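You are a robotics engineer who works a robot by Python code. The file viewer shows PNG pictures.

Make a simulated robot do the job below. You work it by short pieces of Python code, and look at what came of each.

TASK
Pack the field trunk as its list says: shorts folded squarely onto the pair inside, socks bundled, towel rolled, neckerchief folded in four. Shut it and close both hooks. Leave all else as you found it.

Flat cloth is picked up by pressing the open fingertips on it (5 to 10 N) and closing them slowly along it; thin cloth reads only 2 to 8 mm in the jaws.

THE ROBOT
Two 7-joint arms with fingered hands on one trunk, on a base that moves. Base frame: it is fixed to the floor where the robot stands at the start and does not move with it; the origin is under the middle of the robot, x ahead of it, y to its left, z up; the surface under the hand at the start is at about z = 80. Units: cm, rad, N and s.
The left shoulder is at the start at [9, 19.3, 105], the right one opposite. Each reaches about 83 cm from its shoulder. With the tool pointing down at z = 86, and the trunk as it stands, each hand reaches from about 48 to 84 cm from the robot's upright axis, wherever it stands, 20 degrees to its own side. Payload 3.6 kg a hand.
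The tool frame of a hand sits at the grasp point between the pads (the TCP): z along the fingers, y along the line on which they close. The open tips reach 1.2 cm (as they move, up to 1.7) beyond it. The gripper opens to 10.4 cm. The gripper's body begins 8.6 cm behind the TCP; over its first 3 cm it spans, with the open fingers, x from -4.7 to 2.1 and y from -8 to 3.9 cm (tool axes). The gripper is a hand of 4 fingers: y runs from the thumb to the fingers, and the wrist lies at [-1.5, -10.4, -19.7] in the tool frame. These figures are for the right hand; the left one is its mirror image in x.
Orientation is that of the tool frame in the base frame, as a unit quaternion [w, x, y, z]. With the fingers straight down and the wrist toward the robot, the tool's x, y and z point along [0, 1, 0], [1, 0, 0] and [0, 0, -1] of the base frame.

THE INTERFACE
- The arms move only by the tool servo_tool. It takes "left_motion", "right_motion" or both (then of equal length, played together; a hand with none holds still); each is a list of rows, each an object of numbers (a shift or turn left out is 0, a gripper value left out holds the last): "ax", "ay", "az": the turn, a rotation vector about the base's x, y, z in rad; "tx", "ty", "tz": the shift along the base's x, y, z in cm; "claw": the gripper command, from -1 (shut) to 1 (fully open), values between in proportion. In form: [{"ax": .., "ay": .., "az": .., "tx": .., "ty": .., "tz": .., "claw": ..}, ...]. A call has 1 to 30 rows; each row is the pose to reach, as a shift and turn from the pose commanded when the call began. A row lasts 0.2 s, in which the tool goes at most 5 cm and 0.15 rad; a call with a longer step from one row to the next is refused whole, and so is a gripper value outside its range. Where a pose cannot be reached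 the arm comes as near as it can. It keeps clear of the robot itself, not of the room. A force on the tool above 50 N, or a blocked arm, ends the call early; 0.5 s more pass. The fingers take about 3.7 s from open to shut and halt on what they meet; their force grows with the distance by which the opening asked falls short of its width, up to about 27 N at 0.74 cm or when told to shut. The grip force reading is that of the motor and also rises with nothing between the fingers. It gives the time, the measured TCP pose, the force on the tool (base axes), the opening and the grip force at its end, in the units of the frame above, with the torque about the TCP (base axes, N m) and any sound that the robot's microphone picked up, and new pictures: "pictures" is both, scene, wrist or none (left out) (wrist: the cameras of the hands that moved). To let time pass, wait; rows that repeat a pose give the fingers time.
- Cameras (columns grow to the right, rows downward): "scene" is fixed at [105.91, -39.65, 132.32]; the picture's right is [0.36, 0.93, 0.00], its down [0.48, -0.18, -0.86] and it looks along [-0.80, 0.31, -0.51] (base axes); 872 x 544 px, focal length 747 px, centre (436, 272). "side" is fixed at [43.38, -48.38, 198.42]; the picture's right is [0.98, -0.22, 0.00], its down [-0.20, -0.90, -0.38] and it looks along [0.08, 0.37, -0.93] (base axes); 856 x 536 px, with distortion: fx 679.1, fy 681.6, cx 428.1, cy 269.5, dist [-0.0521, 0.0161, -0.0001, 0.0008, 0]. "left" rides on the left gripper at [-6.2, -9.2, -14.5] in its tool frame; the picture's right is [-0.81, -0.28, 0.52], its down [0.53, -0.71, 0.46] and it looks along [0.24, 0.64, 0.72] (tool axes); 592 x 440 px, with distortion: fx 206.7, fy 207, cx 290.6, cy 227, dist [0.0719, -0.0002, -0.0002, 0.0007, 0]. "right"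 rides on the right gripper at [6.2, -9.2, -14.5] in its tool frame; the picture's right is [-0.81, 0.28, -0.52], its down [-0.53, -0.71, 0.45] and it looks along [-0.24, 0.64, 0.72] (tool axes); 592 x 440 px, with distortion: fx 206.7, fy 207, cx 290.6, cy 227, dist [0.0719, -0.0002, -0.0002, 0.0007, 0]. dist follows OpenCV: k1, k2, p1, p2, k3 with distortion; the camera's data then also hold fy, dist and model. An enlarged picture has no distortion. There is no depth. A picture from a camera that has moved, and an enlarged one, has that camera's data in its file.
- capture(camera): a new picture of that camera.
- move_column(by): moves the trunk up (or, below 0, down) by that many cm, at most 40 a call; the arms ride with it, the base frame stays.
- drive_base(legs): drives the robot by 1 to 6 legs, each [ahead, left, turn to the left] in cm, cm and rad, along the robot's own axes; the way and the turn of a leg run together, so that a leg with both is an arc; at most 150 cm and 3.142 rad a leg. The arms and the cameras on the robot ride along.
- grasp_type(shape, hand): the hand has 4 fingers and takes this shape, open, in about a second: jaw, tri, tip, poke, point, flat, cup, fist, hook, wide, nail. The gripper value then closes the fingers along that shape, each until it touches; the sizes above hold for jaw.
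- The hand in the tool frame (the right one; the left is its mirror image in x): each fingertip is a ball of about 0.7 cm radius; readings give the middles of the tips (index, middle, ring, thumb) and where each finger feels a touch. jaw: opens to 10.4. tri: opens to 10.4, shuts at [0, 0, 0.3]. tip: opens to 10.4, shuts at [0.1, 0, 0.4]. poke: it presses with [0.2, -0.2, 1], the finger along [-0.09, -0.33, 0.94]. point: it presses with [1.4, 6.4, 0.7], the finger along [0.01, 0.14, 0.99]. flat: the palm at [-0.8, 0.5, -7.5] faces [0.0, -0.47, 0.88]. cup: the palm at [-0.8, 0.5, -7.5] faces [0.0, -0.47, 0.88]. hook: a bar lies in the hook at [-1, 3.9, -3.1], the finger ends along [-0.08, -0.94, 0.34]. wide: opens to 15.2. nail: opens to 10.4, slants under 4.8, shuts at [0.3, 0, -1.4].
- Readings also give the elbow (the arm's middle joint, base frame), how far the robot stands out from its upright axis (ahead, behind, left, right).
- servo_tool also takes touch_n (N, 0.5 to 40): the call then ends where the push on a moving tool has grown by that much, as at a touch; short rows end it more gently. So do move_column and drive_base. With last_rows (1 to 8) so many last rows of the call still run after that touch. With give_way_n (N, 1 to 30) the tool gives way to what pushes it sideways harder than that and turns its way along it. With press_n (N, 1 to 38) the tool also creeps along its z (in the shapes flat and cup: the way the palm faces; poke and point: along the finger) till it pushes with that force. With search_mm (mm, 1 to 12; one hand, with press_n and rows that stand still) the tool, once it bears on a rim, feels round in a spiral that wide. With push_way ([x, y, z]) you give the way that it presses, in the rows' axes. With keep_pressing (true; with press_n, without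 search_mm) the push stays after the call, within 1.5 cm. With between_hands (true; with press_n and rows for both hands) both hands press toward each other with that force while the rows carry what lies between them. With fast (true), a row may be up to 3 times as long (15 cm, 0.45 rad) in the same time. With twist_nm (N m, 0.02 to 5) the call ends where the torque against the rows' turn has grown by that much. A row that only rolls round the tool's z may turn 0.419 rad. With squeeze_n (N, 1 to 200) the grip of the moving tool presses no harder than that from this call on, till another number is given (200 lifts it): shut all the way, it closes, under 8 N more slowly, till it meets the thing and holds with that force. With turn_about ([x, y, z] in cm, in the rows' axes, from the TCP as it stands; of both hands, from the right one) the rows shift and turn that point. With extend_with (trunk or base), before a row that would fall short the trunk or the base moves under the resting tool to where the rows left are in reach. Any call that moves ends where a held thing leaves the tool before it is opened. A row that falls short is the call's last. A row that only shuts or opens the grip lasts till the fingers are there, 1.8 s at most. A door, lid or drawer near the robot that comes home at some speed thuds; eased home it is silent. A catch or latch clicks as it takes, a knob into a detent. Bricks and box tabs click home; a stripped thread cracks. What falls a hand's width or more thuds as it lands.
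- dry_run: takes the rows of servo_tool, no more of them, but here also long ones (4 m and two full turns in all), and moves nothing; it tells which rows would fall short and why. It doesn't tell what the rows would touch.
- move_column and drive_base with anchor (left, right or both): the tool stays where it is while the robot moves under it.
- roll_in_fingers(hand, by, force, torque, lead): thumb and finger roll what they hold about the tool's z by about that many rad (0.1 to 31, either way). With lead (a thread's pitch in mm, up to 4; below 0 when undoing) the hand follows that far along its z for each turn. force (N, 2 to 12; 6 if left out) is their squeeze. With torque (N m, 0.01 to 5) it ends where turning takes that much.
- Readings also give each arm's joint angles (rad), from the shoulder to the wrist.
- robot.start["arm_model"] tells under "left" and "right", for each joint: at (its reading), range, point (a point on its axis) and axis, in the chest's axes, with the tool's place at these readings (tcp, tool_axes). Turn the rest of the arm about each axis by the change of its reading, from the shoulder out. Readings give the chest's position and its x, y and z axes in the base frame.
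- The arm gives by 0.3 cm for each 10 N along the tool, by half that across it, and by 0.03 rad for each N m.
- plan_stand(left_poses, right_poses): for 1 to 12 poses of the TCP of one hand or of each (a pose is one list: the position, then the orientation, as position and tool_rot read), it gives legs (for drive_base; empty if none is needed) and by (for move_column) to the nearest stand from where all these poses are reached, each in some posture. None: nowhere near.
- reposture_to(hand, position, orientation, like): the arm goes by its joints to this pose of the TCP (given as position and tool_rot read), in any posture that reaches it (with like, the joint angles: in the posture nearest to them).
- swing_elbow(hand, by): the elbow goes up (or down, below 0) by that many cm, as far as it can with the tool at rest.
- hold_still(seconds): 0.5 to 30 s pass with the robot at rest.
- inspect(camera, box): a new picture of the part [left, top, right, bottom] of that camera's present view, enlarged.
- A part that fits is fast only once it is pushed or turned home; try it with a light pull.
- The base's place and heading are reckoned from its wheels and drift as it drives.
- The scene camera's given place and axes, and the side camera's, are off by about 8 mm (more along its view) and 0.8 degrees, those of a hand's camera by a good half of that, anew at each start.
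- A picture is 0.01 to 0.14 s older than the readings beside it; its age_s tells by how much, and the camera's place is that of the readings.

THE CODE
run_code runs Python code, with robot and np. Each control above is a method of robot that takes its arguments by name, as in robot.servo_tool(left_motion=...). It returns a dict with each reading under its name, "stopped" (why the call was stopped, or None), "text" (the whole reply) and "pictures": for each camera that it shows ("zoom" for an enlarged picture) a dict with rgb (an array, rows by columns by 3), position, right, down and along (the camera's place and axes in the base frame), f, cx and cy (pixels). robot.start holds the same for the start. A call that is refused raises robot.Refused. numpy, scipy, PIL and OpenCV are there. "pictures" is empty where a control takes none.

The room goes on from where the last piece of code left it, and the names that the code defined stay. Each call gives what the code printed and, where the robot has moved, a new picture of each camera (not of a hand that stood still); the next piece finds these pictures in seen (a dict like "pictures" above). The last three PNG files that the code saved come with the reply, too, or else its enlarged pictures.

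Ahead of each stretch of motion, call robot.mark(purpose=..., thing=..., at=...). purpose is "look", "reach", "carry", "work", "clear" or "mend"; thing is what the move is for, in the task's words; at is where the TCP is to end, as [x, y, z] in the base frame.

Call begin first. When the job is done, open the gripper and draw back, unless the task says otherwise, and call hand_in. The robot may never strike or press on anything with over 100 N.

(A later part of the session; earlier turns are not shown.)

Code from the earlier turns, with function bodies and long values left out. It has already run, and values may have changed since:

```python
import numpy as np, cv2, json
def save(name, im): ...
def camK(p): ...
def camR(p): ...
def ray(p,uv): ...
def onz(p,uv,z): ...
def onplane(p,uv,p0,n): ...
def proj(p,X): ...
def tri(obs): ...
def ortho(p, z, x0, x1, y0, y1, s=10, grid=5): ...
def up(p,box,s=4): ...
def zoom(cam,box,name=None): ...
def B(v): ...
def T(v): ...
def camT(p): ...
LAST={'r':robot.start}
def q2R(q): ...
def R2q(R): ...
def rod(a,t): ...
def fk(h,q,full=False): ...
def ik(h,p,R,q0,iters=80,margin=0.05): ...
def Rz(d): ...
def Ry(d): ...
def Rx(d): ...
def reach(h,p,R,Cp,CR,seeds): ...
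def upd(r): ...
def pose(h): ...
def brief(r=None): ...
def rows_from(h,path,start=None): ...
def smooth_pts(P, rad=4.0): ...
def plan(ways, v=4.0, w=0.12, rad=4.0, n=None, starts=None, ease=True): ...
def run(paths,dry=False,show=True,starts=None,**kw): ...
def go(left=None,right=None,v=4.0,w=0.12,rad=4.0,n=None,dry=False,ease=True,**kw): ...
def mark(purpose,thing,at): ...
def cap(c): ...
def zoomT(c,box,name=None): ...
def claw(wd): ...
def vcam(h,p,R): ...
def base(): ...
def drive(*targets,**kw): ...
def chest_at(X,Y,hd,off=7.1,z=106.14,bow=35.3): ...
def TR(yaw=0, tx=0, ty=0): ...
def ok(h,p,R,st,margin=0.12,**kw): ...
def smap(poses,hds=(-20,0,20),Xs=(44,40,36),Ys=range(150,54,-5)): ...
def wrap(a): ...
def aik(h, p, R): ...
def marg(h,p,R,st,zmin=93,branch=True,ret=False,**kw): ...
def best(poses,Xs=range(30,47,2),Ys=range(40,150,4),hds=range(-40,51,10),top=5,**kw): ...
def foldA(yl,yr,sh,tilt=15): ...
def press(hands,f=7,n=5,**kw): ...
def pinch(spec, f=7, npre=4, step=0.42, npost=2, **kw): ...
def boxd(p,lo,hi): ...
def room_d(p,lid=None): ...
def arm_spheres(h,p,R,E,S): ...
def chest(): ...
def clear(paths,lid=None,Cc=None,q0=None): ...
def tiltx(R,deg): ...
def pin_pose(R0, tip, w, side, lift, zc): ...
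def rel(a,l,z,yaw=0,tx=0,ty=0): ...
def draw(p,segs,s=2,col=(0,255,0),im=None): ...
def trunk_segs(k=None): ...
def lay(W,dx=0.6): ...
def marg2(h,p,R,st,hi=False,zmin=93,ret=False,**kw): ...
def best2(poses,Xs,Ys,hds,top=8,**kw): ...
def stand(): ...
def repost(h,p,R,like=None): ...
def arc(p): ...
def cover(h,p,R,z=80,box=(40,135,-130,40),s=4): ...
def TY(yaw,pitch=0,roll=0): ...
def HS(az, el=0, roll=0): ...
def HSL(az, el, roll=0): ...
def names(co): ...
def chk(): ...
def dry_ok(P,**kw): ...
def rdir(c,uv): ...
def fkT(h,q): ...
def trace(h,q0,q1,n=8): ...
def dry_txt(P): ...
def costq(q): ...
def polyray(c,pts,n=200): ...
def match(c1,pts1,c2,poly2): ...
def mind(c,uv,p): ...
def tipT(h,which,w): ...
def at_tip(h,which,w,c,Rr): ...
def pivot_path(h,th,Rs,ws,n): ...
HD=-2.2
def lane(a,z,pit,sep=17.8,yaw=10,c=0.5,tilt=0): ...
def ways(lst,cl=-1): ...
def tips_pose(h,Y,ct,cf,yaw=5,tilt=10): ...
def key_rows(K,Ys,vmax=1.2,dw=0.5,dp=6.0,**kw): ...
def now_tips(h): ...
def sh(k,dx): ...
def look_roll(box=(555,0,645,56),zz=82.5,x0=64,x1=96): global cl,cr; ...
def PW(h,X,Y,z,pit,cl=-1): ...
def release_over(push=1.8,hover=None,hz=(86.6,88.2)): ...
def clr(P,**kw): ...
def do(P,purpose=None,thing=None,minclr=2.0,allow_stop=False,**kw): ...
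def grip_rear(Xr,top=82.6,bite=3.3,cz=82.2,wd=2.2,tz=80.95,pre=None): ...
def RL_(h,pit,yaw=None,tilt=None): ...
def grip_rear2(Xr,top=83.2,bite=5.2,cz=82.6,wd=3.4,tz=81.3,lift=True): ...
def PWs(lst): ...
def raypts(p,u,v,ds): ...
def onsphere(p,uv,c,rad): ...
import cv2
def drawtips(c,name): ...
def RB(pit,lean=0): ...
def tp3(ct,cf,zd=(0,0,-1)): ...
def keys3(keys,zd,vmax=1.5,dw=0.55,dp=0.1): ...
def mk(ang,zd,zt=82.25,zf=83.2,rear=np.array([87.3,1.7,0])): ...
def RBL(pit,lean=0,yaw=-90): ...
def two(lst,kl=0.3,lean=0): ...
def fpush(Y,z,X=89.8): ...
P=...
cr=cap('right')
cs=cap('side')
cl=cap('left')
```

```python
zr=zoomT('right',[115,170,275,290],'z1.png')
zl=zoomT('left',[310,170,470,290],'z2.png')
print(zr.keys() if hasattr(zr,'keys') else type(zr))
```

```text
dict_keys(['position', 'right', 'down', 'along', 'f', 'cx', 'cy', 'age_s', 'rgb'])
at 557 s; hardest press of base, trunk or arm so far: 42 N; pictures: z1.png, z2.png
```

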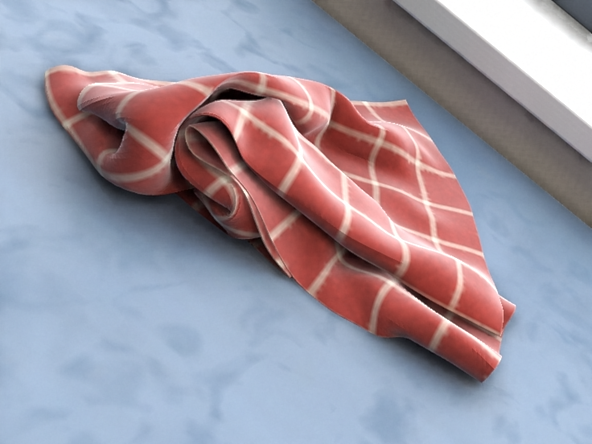

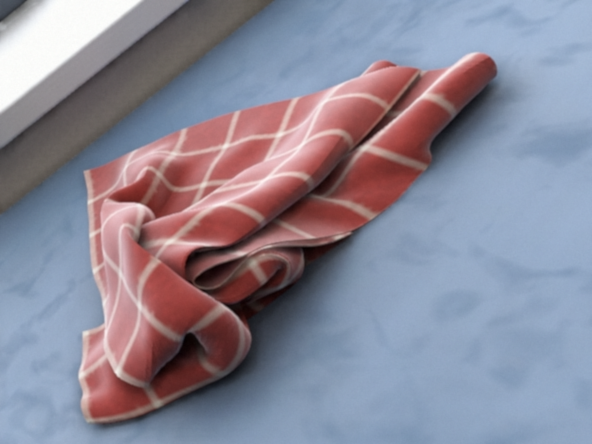

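```python
for nm,a,b in [('A',(47,70),(86,421)),('lobe',(80,105),(145,385)),('C',(407,101),(85,170)),('D?',(502,333),(420,69)),('rollend',(492,368),(492,62)),('edge stripe',(66,124),(157,402)),('fold',(292,277),(352,233))]:
    print(nm,tri([(zr,a),(zl,b)]))
for nm,b in [('A',(86,421)),('B',(85,333)),('mid',(80,378)),('e1',(157,402)),('e2',(222,375))]:
    print(nm,onz(zl,b,80.4))
zl2=zoomT('left',[318,236,388,288],'z2.png')
zr2=zoomT('right',[120,178,190,230],'z1.png')
```

```text
A (array([115.17, 149.91,  80.1 ]), [0.0, 0.0])
lobe (array([113.22, 146.23,  81.38]), [0.02, 0.02])
C (array([135.26, 138.49,  80.73]), [0.12, 0.12])
D? (array([118.94, 122.18,  81.43]), [0.03, 0.03])
rollend (array([114.57, 121.61,  82.54]), [0.12, 0.12])
edge stripe (array([112.89, 146.3 ,  80.2 ]), [0.04, 0.04])
fold (array([113.38, 132.84,  80.47]), [0.04, 0.04])
A [114.85 149.89  80.4 ]
B [120.65 146.79  80.4 ]
mid [117.81 148.71  80.4 ]
e1 [112.74 146.31  80.4 ]
e2 [111.44 142.97  80.4 ]
at 557 s; hardest press of base, trunk or arm so far: 42 N; pictures: z2.png, z1.png
```

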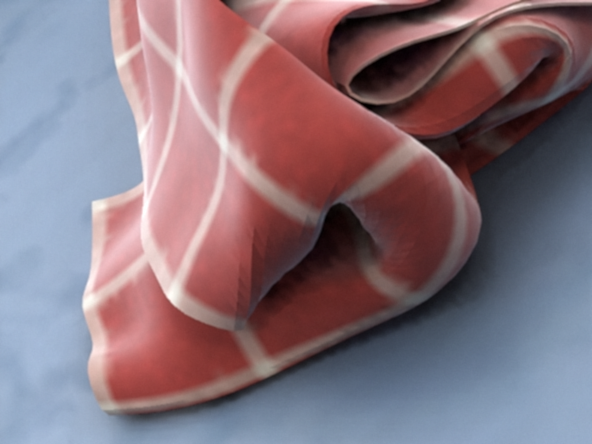

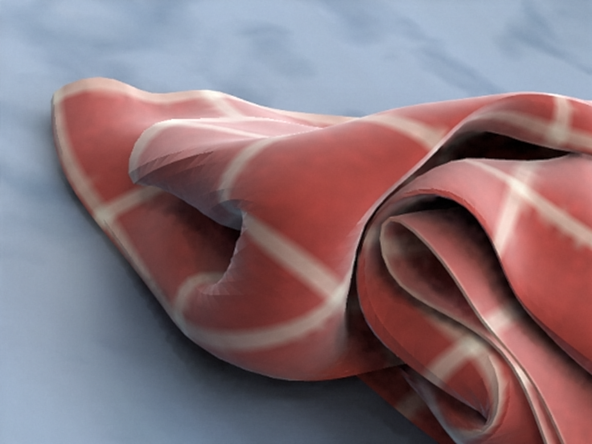

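```python
for yaw in (-10,-23,-35):
    print(yaw,[marg2('left',(116.8,148.2,81.4),TY(yaw,p_),stand(),ret=True) for p_ in (0,)], marg2('left',(116.0,148.2,88),TY(yaw,5),stand()))
P=plan({'left':[((112,149.5,92),TY(-20,10),claw(2.6)),((116.4,148.45,85),TY(-23,0),claw(2.6)),((116.4,148.45,82.2),TY(-23,0),claw(2.6))]},v=3.5,w=0.12,rad=3)
print(len(P['left']),clr(P),dry_txt(P))
```

```text
-10 [(0.71, array([ 1.73,  0.33, -0.69,  1.06,  0.63, -1.27,  0.28]))] 0.89
-23 [(0.63, array([ 1.71,  0.28, -0.53,  0.98,  0.69, -1.28, -0.08]))] 0.83
-35 [(0.51, array([ 1.71,  0.11, -0.1 ,  0.86,  0.48, -1.39, -0.52]))] 0.71
10 (6.3, "left least clearance (np.float64(6.3), 'knuck', 'table', 9) joint margin 0.31 end q [ 2.17  0.53 -1.66  1.03  1.49 -0.84  0.2 ]\n") dry: every row is in reach
at 557 s; hardest press of base, trunk or arm so far: 42 N; pictures: scene, side
```

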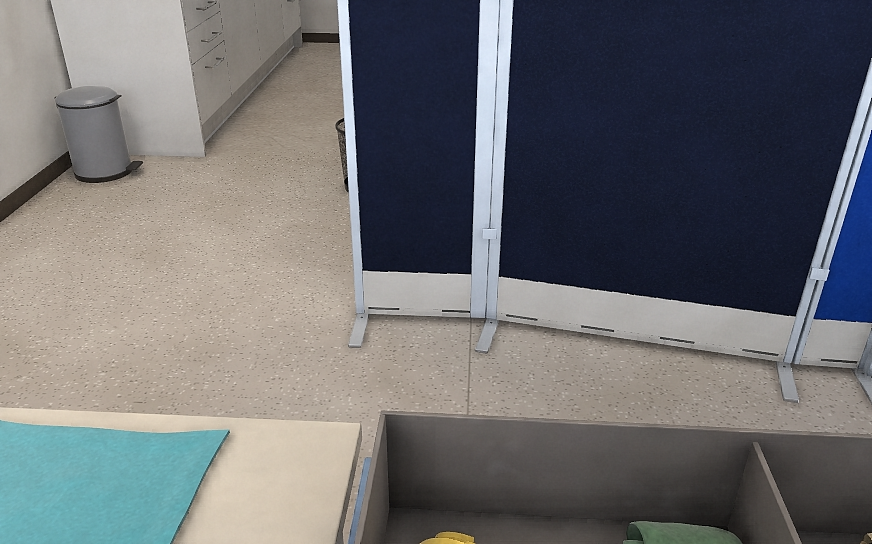

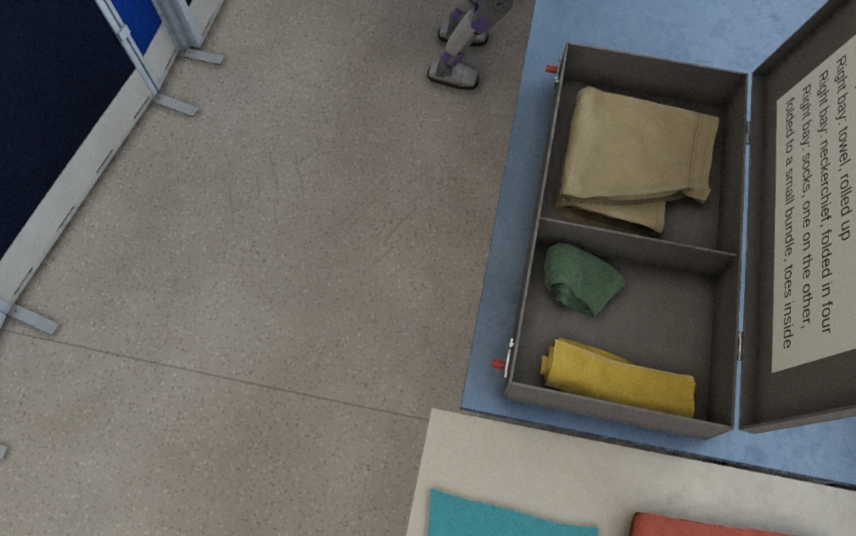

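```python
P=plan({'left':[((112,149.5,92),TY(-20,10),claw(2.6)),((116.6,148.4,85.3),TY(-23,0),claw(2.6))]},v=3.5,w=0.12,rad=3)
do(P,'reach','neckerchief',squeeze_n=200)
cl=cap('left'); cr=cap('right')
def marktips(c,h,z=None,col=(0,255,0)):
    im=c['rgb'].copy(); p,Rr=pose(h)
    for t in np.array(LAST['r'][h+'_fingertips']):
        X=p+Rr@t
        if z is not None: X[2]=z
        uv=proj(c,X)[0]
        if np.all(np.abs(uv)<3000): cv2.circle(im,(int(round(uv[0])),int(round(uv[1]))),4,col,1)
    return im
zl=zoomT('left',[240,220,420,380],'z2.png'); save('z2.png',marktips(zl,'left',80.3))
save('o1.png',np.hstack([ortho(cl,80.3,106,126,138,158,s=25,grid=2),ortho(cr,80.3,106,126,138,158,s=25,grid=2)]))
```

```text
L T [116.58 148.46  85.27] y [ 0.92 -0.39 -0.  ] z [-0. -0. -1.] F [-0.25 -0.66 -0.5 ] w 2.62 ff 0.1 q [ 2.2   0.53 -1.6   1.02  1.49 -0.92  0.18]
R T [ 97.08 120.35 101.02] y [0.91 0.18 0.37] z [ 0.36  0.07 -0.93] F [ 0.01 -0.98 -0.2 ] w 6.07 ff 0.0 q [ 2.6   1.   -1.67  2.21  0.99 -1.1   1.16]
t 559.1 base T [ 42.52 136.25] hd -3.1 chest [ 49.61 135.71 106.28] bow 35.3 col [-28.0, 25.6]
   > left joints allow a turn about the tool's z of: [0.524, -1.396]
   > hardest press of base, trunk or arm so far: 42 N
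   > stops so far: 1
at 559 s; hardest press of base, trunk or arm so far: 42 N; pictures: scene, left, side, z2.png, o1.png
```

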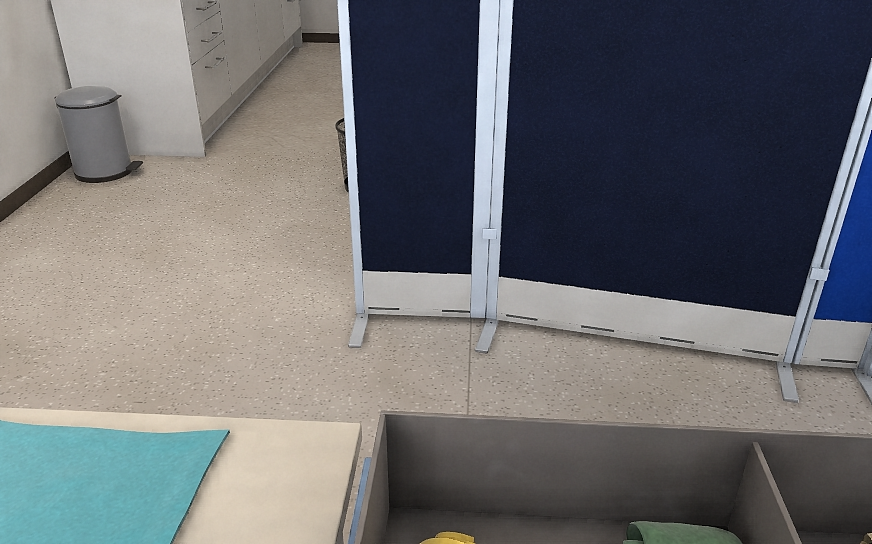

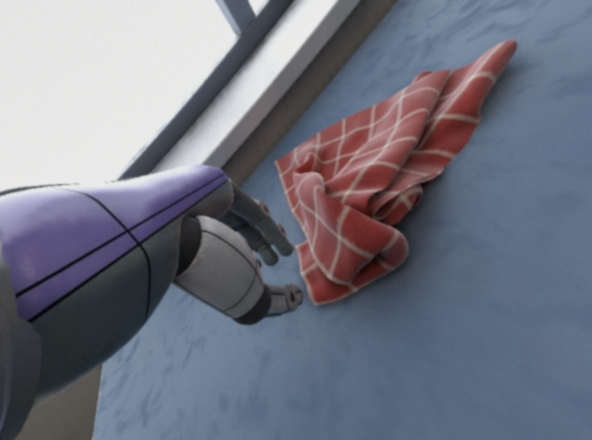

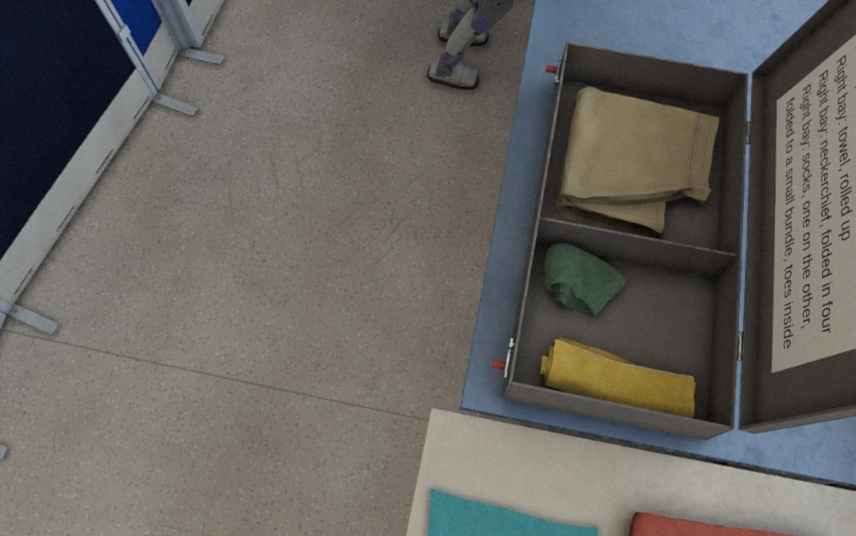

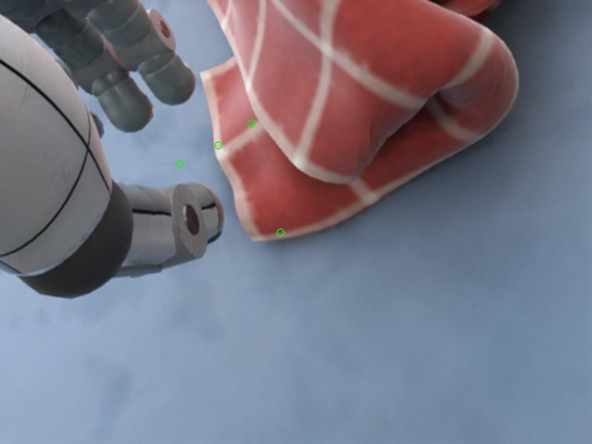

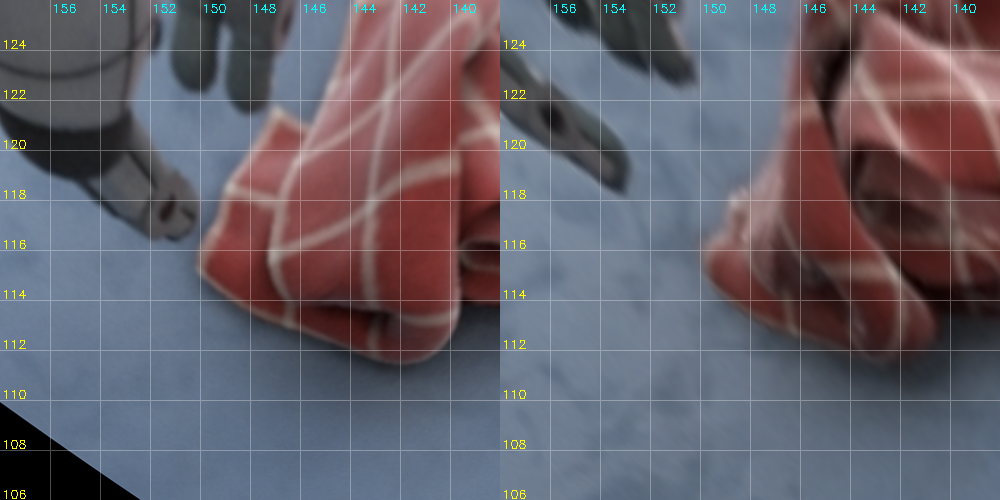

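```python
P=plan({'left':[((117.1,148.35,81.9),TY(-23,0),claw(2.3))]},v=1.6,w=0.12)
do(P,'reach','neckerchief')
pinch({'left':-1},f=6,npre=4)
print(np.round(LAST['r']['left_fingertips'],2))
zl=zoomT('left',[240,200,420,360],'z2.png')
```

```text
L T [117.07 148.33  81.92] y [ 0.92 -0.39  0.  ] z [ 0. -0. -1.] F [-0.16 -0.62 -0.5 ] w 2.09 ff 0.0 q [ 2.15  0.5  -1.64  0.97  1.49 -0.84  0.17]
R T [ 97.08 120.34 101.01] y [0.91 0.18 0.37] z [ 0.36  0.07 -0.93] F [ 0.05 -1.08 -0.1 ] w 6.07 ff 0.0 q [ 2.59  1.   -1.67  2.21  0.99 -1.1   1.16]
t 560.2 base T [ 42.52 136.25] hd -3.1 chest [ 49.58 135.7  106.41] bow 35.2 col [-28.0, 25.6]
   > left joints allow a turn about the tool's z of: [0.524, -1.396]
   > hardest press of base, trunk or arm so far: 42 N
   > stops so far: 1
L T [116.47 148.62  80.8 ] y [ 0.92 -0.38  0.  ] z [ 0. -0. -1.] F [ 0.79 -0.3   3.3 ] w 0.48 ff 26.6 q [ 2.13  0.53 -1.64  1.02  1.46 -0.82  0.2 ]
R T [ 97.08 120.34 101.  ] y [0.91 0.18 0.37] z [ 0.36  0.07 -0.93] F [ 0.23 -0.99 -0.1 ] w 6.07 ff 0.0 q [ 2.59  1.   -1.67  2.21  0.99 -1.1   1.16]
t 562.7 base T [ 42.53 136.25] hd -3.1 chest [ 49.59 135.71 106.4 ] bow 35.2 col [-28.0, 25.6]
   > left_touch: [-, -, [2.45, 0.53, 0.8], -]
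   > left joints allow a turn about the tool's z of: [0.524, -1.396]
   > hardest press of base, trunk or arm so far: 42 N
   > stops so far: 1
[[-0.85 -0.27 -0.13]
 [ 1.03  0.35  0.  ]
 [ 2.76  0.54 -0.01]
 [-0.17  1.35 -0.8 ]]
at 563 s; hardest press of base, trunk or arm so far: 42 N; pictures: scene, left, side, z2.png
```

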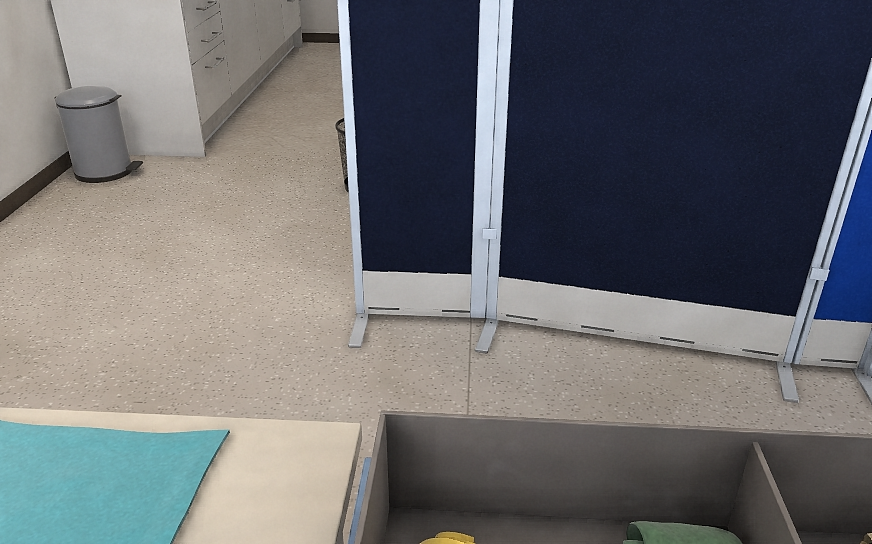

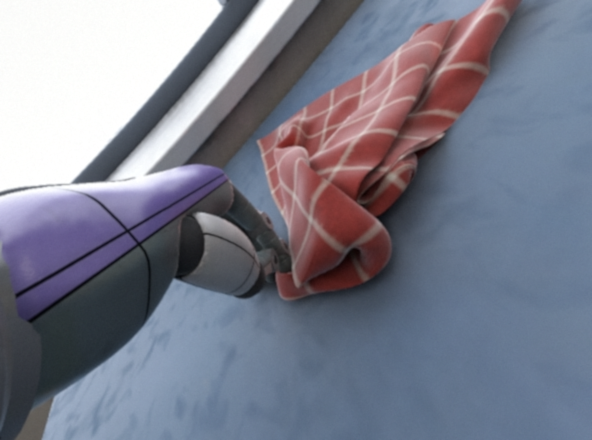

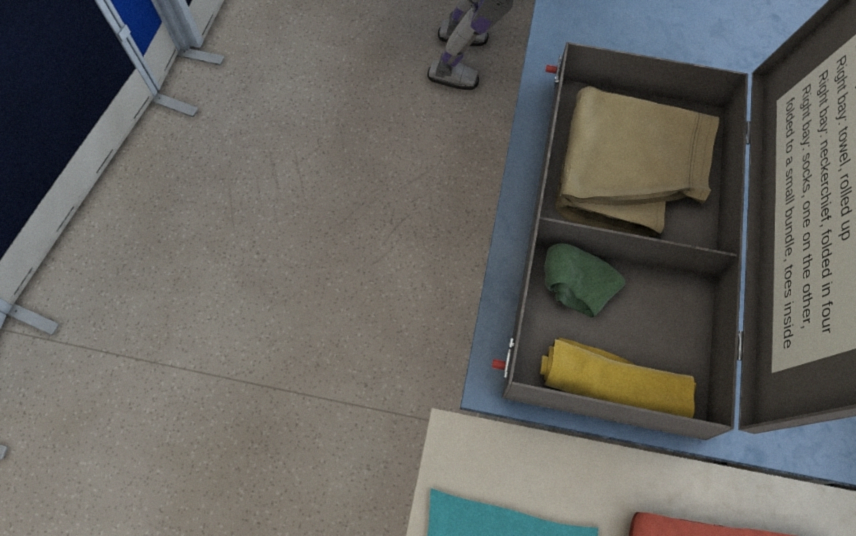

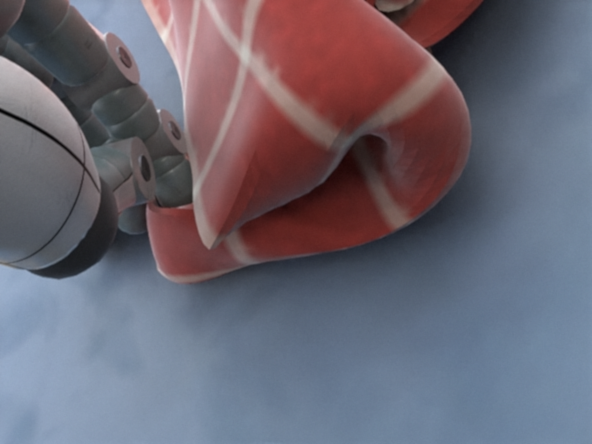

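```python
p,Rr=pose('left')
P={'left':[(p+np.array([0.2,0,0.9]),Rr,claw(1.4)),(p+np.array([0.2,0,2.2]),Rr,claw(2.2)),(p+np.array([0,0.3,3.6]),Rr,claw(3.0)),(p+np.array([0,0.4,4.4]),Rr,claw(3.6)),(p+np.array([0,0.4,4.6]),Rr,claw(3.6))]}
do(P,'mend','neckerchief')
print(np.round(LAST['r']['left_fingertips'],2))
cl=cap('left'); cr=cap('right')
zl=zoomT('left',[240,220,420,380],'z2.png'); save('z2.png',marktips(zl,'left',80.3))
zr2=zoomT('right',[110,168,190,228],'z1.png')
save('o1.png',np.hstack([ortho(cl,80.3,106,126,138,158,s=25,grid=2),ortho(cr,80.3,106,126,138,158,s=25,grid=2)]))
```

```text
L T [116.42 148.98  85.22] y [ 0.92 -0.39  0.  ] z [ 0. -0. -1.] F [-0.33 -0.48 -0.6 ] w 3.26 ff 0.2 q [ 2.2   0.55 -1.6   1.03  1.48 -0.91  0.19]
R T [ 97.09 120.34 101.01] y [0.91 0.18 0.37] z [ 0.36  0.07 -0.93] F [ 0.15 -0.81 -0.5 ] w 6.07 ff 0.1 q [ 2.59  1.   -1.67  2.21  0.99 -1.1   1.16]
t 564.5 base T [ 42.54 136.24] hd -3.1 chest [ 49.59 135.7  106.41] bow 35.2 col [-28.0, 25.6]
   > left joints allow a turn about the tool's z of: [0.524, -1.396]
   > hardest press of base, trunk or arm so far: 42 N
   > stops so far: 1
[[-0.81  2.5   0.43]
 [ 1.12  2.48  0.44]
 [ 2.83  2.57 -0.02]
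 [ 0.17 -2.61  0.26]]
at 564 s; hardest press of base, trunk or arm so far: 42 N; pictures: scene, left, side, z2.png, z1.png, o1.png
```

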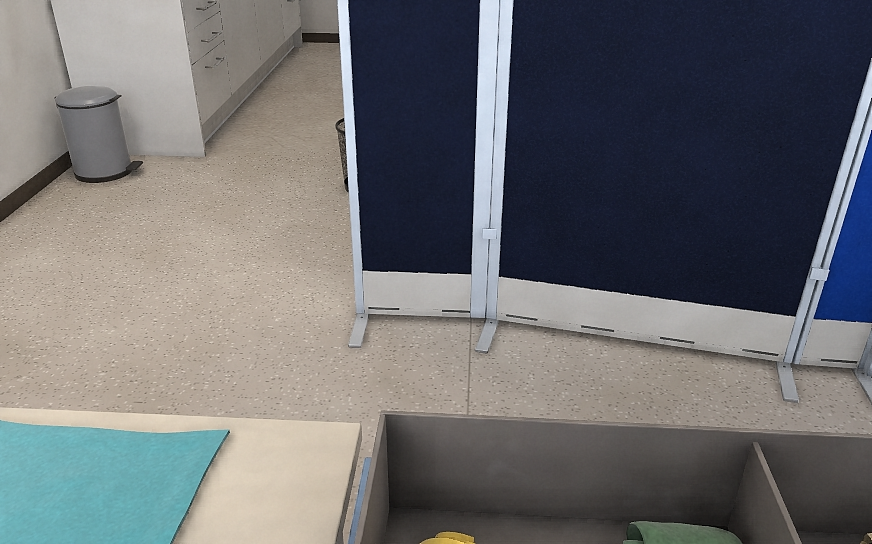

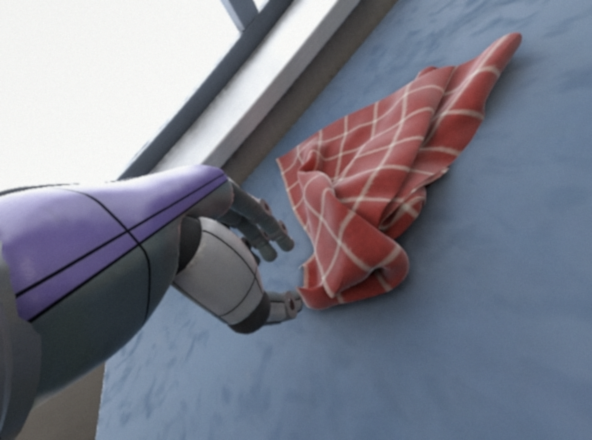

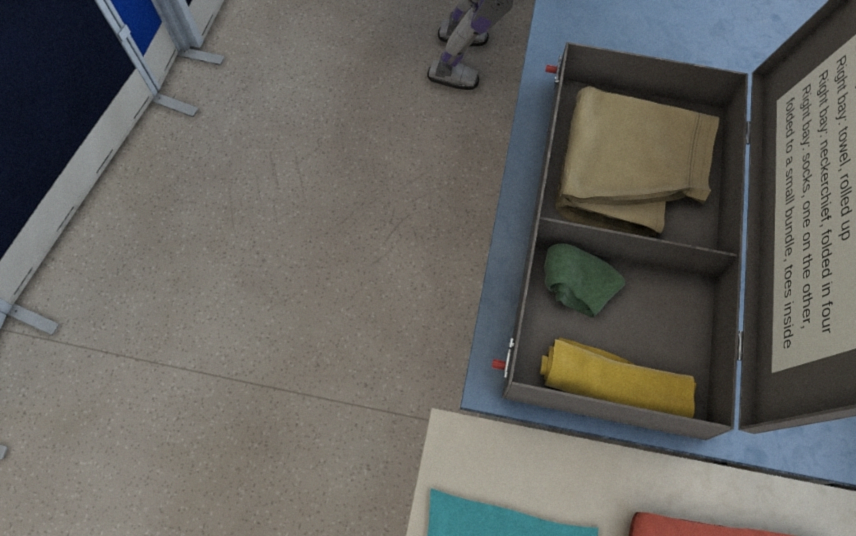

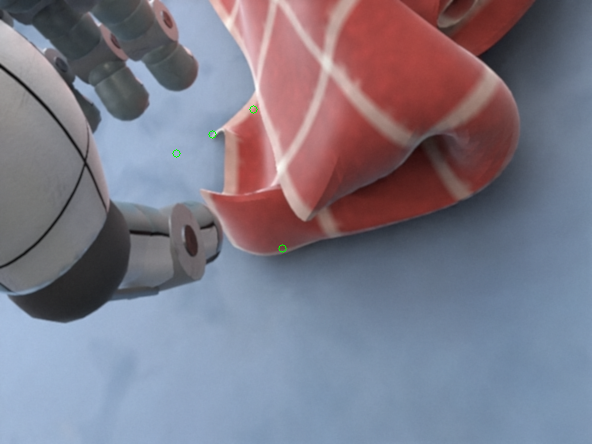

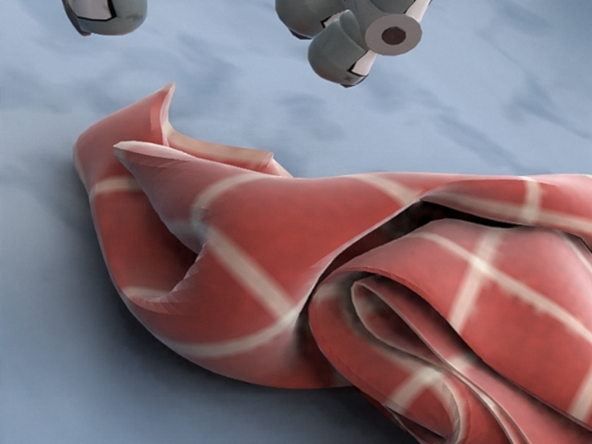

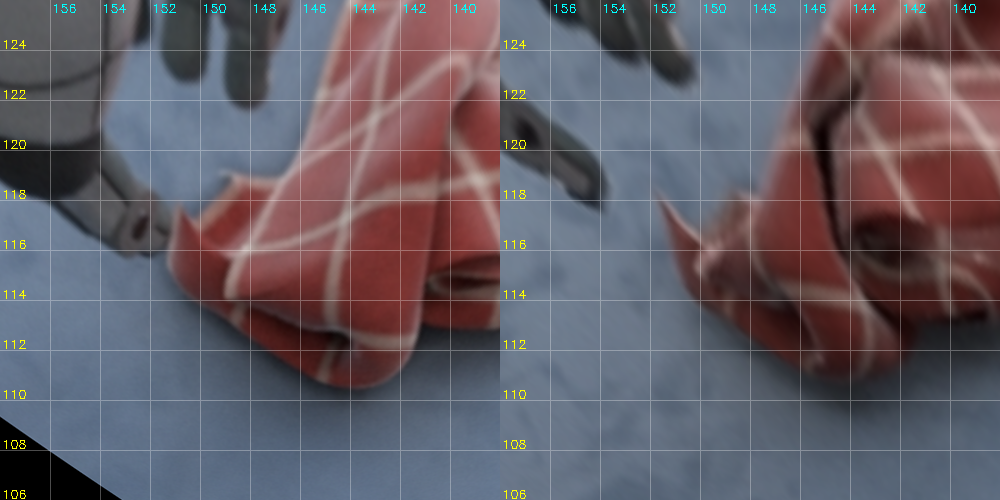

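```python
print('tip',tri([(zl,(203,190)),(zr2,(173,85))]))
print('lobe tip',tri([(zl,(305,219)),(zr2,(115,147))]))
print('A',tri([(zl,(240,250)),(zr2,(75,148))]))
print('B',tri([(zl,(216,132)),(zr2,(272,155))]))
for z in (81.5,82,82.5): print(z,onz(zl,(278,186),z),onz(zl,(245,195),z))
```

```text
tip (array([117.17, 150.65,  81.23]), [0.07, 0.07])
lobe tip (array([113.5 , 148.77,  81.65]), [0.0, 0.0])
A (array([116.  , 151.7 ,  78.48]), [0.07, 0.07])
B (array([119.53, 149.05,  79.42]), [0.12, 0.12])
81.5 [114.97 148.63  81.5 ] [115.69 149.62  81.5 ]
82 [114.72 148.58  82.  ] [115.41 149.54  82.  ]
82.5 [114.46 148.53  82.5 ] [115.13 149.47  82.5 ]
at 564 s; hardest press of base, trunk or arm so far: 42 N; pictures: none, as the robot has not moved
```

```python
Rp=TY(-42,2)
P=plan({'left':[((116.3,149.7,81.7),Rp,claw(3.5))]},v=1.6,w=0.1)
print(clr(P))
do(P,'reach','neckerchief')
pinch({'left':0},f=3,npre=3,squeeze_n=7)
print(np.round(LAST['r']['left_fingertips'],2))
zl=zoomT('left',[240,200,420,360],'z2.png')
zr2=zoomT('right',[100,158,190,228],'z1.png')
```

```text
(5.8, "left least clearance (np.float64(5.8), 'knuck', 'table', 5) joint margin 0.78 end q [ 2.07  0.53 -1.46  0.86  1.73 -0.91 -0.44]\n")
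L T [116.3  149.69  81.66] y [ 0.74 -0.67  0.03] z [ 0.02 -0.02 -1.  ] F [-0.19 -0.31 -0.6 ] w 3.48 ff 0.1 q [ 2.06  0.52 -1.44  0.85  1.72 -0.92 -0.45]
R T [ 97.08 120.34 101.01] y [0.91 0.18 0.37] z [ 0.36  0.07 -0.93] F [ 0.05 -1.08 -0.2 ] w 6.07 ff 0.0 q [ 2.59  1.   -1.67  2.21  0.99 -1.1   1.16]
t 566.2 base T [ 42.52 136.25] hd -3.1 chest [ 49.59 135.7  106.41] bow 35.2 col [-28.0, 25.6]
   > left joints allow a turn about the tool's z of: [0.175, -1.92]
   > hardest press of base, trunk or arm so far: 42 N
   > stops so far: 1
L T [116.32 149.69  81.05] y [ 0.74 -0.67  0.04] z [ 0.03 -0.03 -1.  ] F [ 0.21 -0.46  3.2 ] w 1.3 ff 6.7 q [ 2.04  0.52 -1.43  0.85  1.72 -0.91 -0.46]
R T [ 97.07 120.33 101.02] y [0.91 0.17 0.37] z [ 0.36  0.07 -0.93] F [ 0.11 -0.72 -0.3 ] w 6.07 ff 0.0 q [ 2.59  1.   -1.67  2.21  0.99 -1.1   1.16]
t 570.3 base T [ 42.54 136.24] hd -3.1 chest [ 49.57 135.69 106.41] bow 35.2 col [-28.0, 25.6]
   > left joints allow a turn about the tool's z of: [0.175, -1.92]
   > hardest press of base, trunk or arm so far: 42 N
   > stops so far: 1
[[-0.56  0.95  0.21]
 [ 1.12  1.05  0.26]
 [ 2.77  0.79  0.01]
 [-0.13 -0.54 -0.02]]
at 570 s; hardest press of base, trunk or arm so far: 42 N; pictures: scene, left, side, z2.png, z1.png
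```

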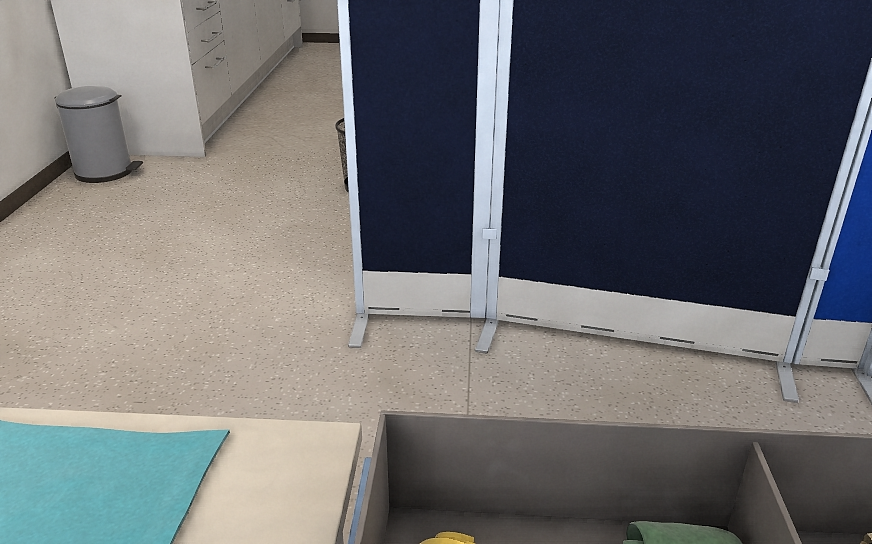

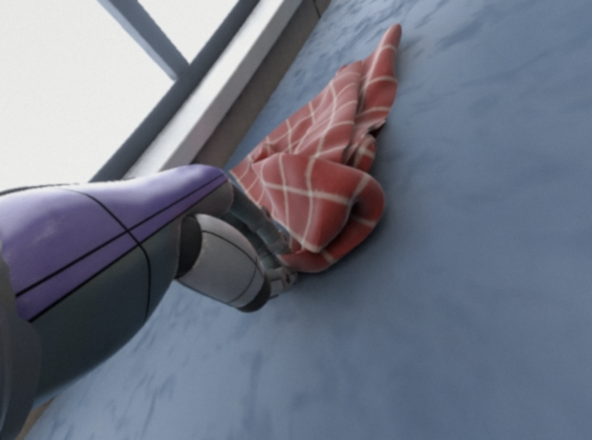

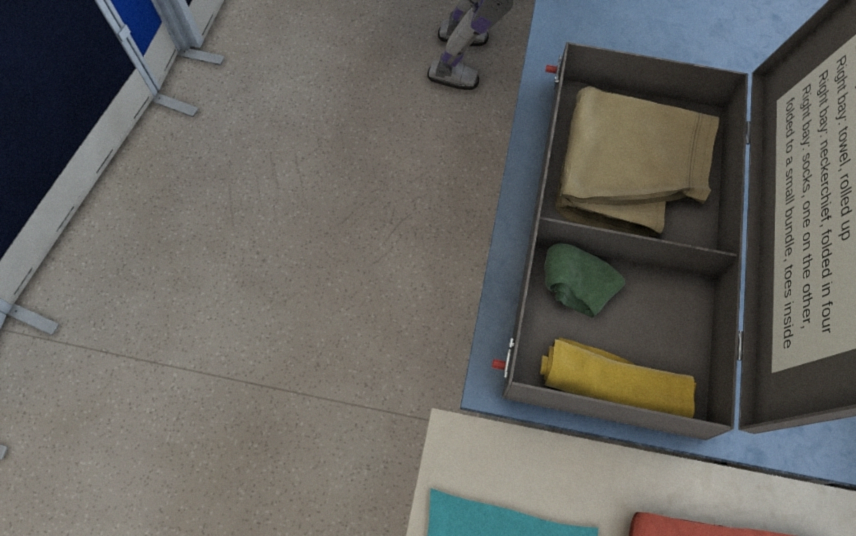

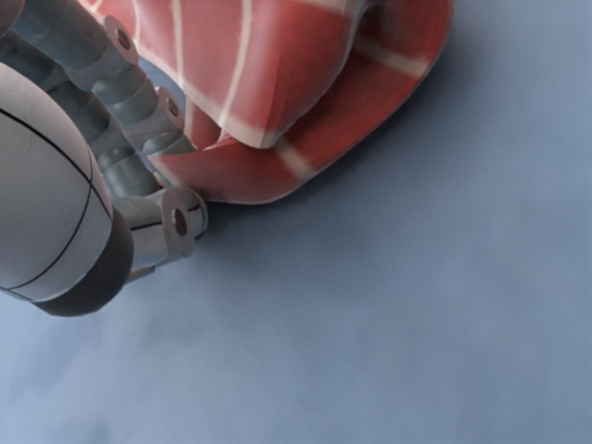

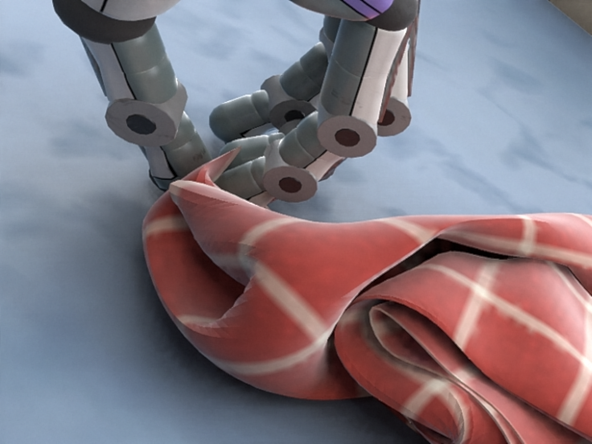

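```python
P=plan({'left':[((115.8,150.0,84),Rp,-1),((110,152,91),TY(-30,8),-1)]},v=1.8,w=0.1,rad=2)
do(P,'work','neckerchief',squeeze_n=12)
print(np.round(LAST['r']['left_fingertips'],2))
zr2=zoomT('right',[40,110,280,290],'z1.png')
```

```text
L T [110.   152.02  90.83] y [ 0.86 -0.49  0.14] z [ 0.12 -0.07 -0.99] F [ 0.03 -0.31 -0.9 ] w 0.38 ff 12.8 q [ 2.21  0.89 -1.5   1.52  1.42 -0.9   0.22]
R T [ 97.09 120.33 101.01] y [0.91 0.17 0.37] z [ 0.36  0.07 -0.93] F [-0.03 -0.67 -0.4 ] w 6.07 ff 0.0 q [ 2.59  1.   -1.67  2.21  0.99 -1.1   1.16]
t 572.6 base T [ 42.54 136.24] hd -3.1 chest [ 49.61 135.69 106.36] bow 35.2 col [-28.0, 25.6]
   > left joints allow a turn about the tool's z of: [1.222, -2.443]
   > hardest press of base, trunk or arm so far: 42 N
   > stops so far: 1
[[-0.54  0.93  0.38]
 [ 1.16  0.49  0.2 ]
 [ 2.78  0.4  -0.03]
 [-0.02 -0.31  0.08]]
at 573 s; hardest press of base, trunk or arm so far: 42 N; pictures: scene, left, side, z1.png
```

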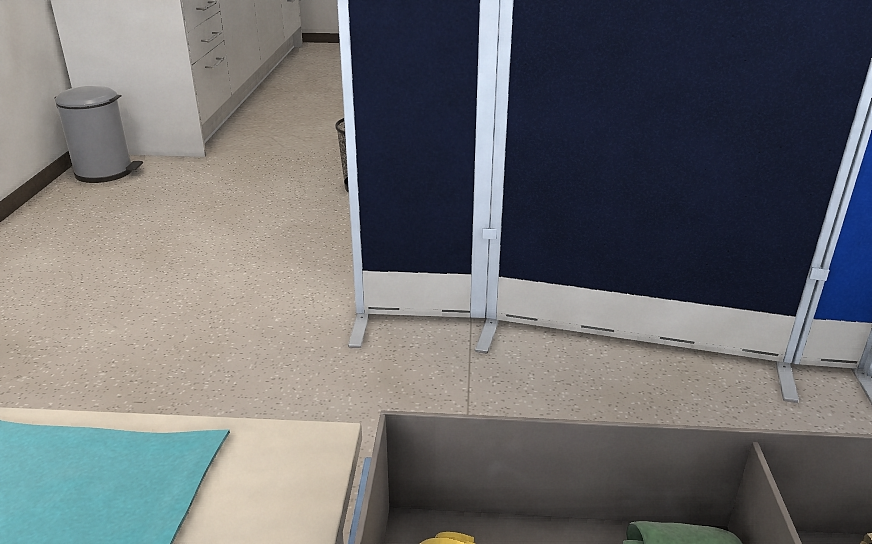

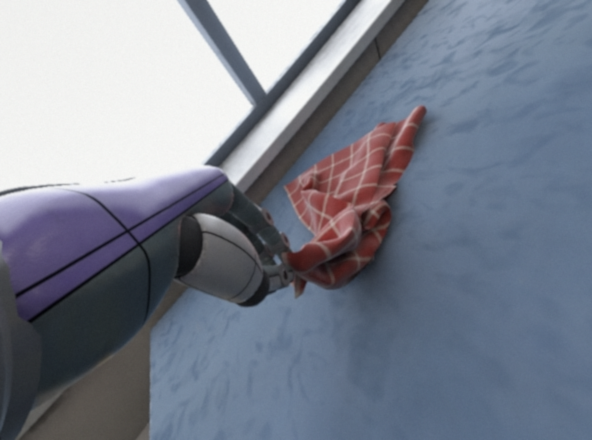

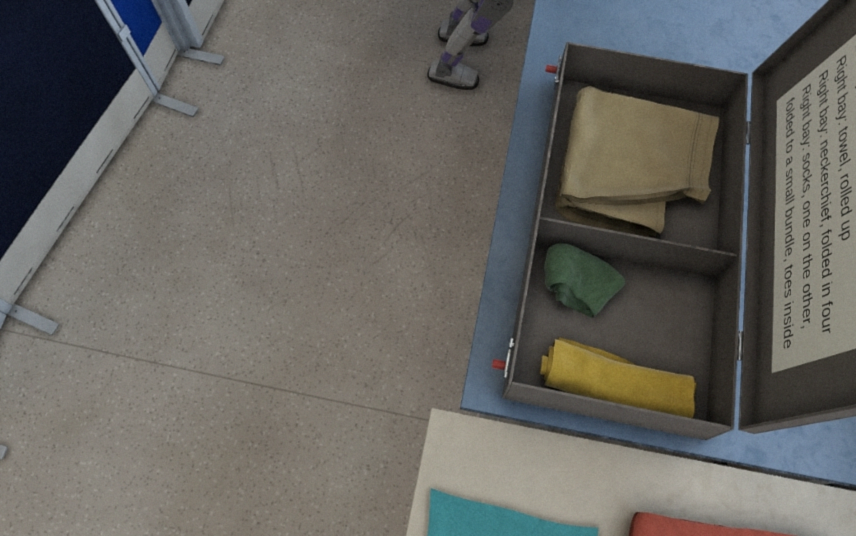

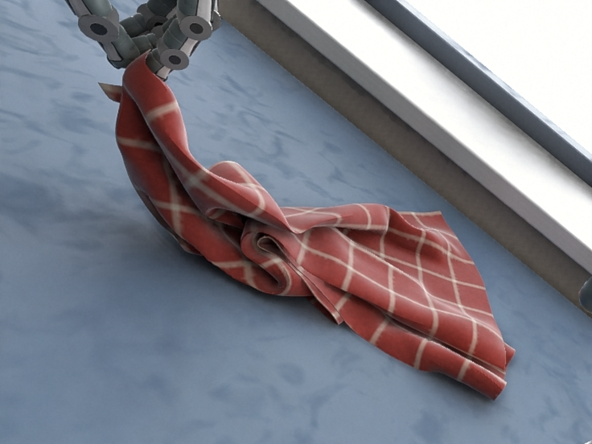

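```python
P=plan({'left':[((92,157,100),TY(-15,22),-1)]},v=3.5,w=0.1,rad=2)
print(clr(P))
do(P,'work','neckerchief')
cl=cap('left'); cr=cap('right')
zr2=zoomT('right',[0,60,300,330],'z1.png')
save('o1.png',np.hstack([ortho(cl,80.5,85,140,110,170,s=10),ortho(cr,80.5,85,140,110,170,s=10)]))
```

```text
(15.5, "left least clearance (np.float64(15.5), 'thumbbase', 'table', 0) joint margin 0.09 end q [ 2.38  1.49 -1.38  2.43  1.13 -1.07  0.88]\n")
L T [ 91.97 157.05 100.04] y [ 0.9  -0.24  0.37] z [ 0.36 -0.09 -0.93] F [ 0.07 -0.63 -0.4 ] w 0.38 ff 11.8 q [ 2.34  1.49 -1.34  2.43  1.13 -1.08  0.88]
R T [ 97.09 120.34 101.  ] y [0.91 0.17 0.37] z [ 0.36  0.07 -0.93] F [-0.08 -0.8  -0.3 ] w 6.07 ff 0.0 q [ 2.59  1.   -1.67  2.21  0.99 -1.1   1.16]
t 575.0 base T [ 42.54 136.24] hd -3.1 chest [ 49.59 135.7  106.38] bow 35.2 col [-28.0, 25.6]
   > left joints allow a turn about the tool's z of: [3.84, -1.92]
   > hardest press of base, trunk or arm so far: 42 N
   > stops so far: 1
at 575 s; hardest press of base, trunk or arm so far: 42 N; pictures: scene, left, side, z1.png, o1.png
```

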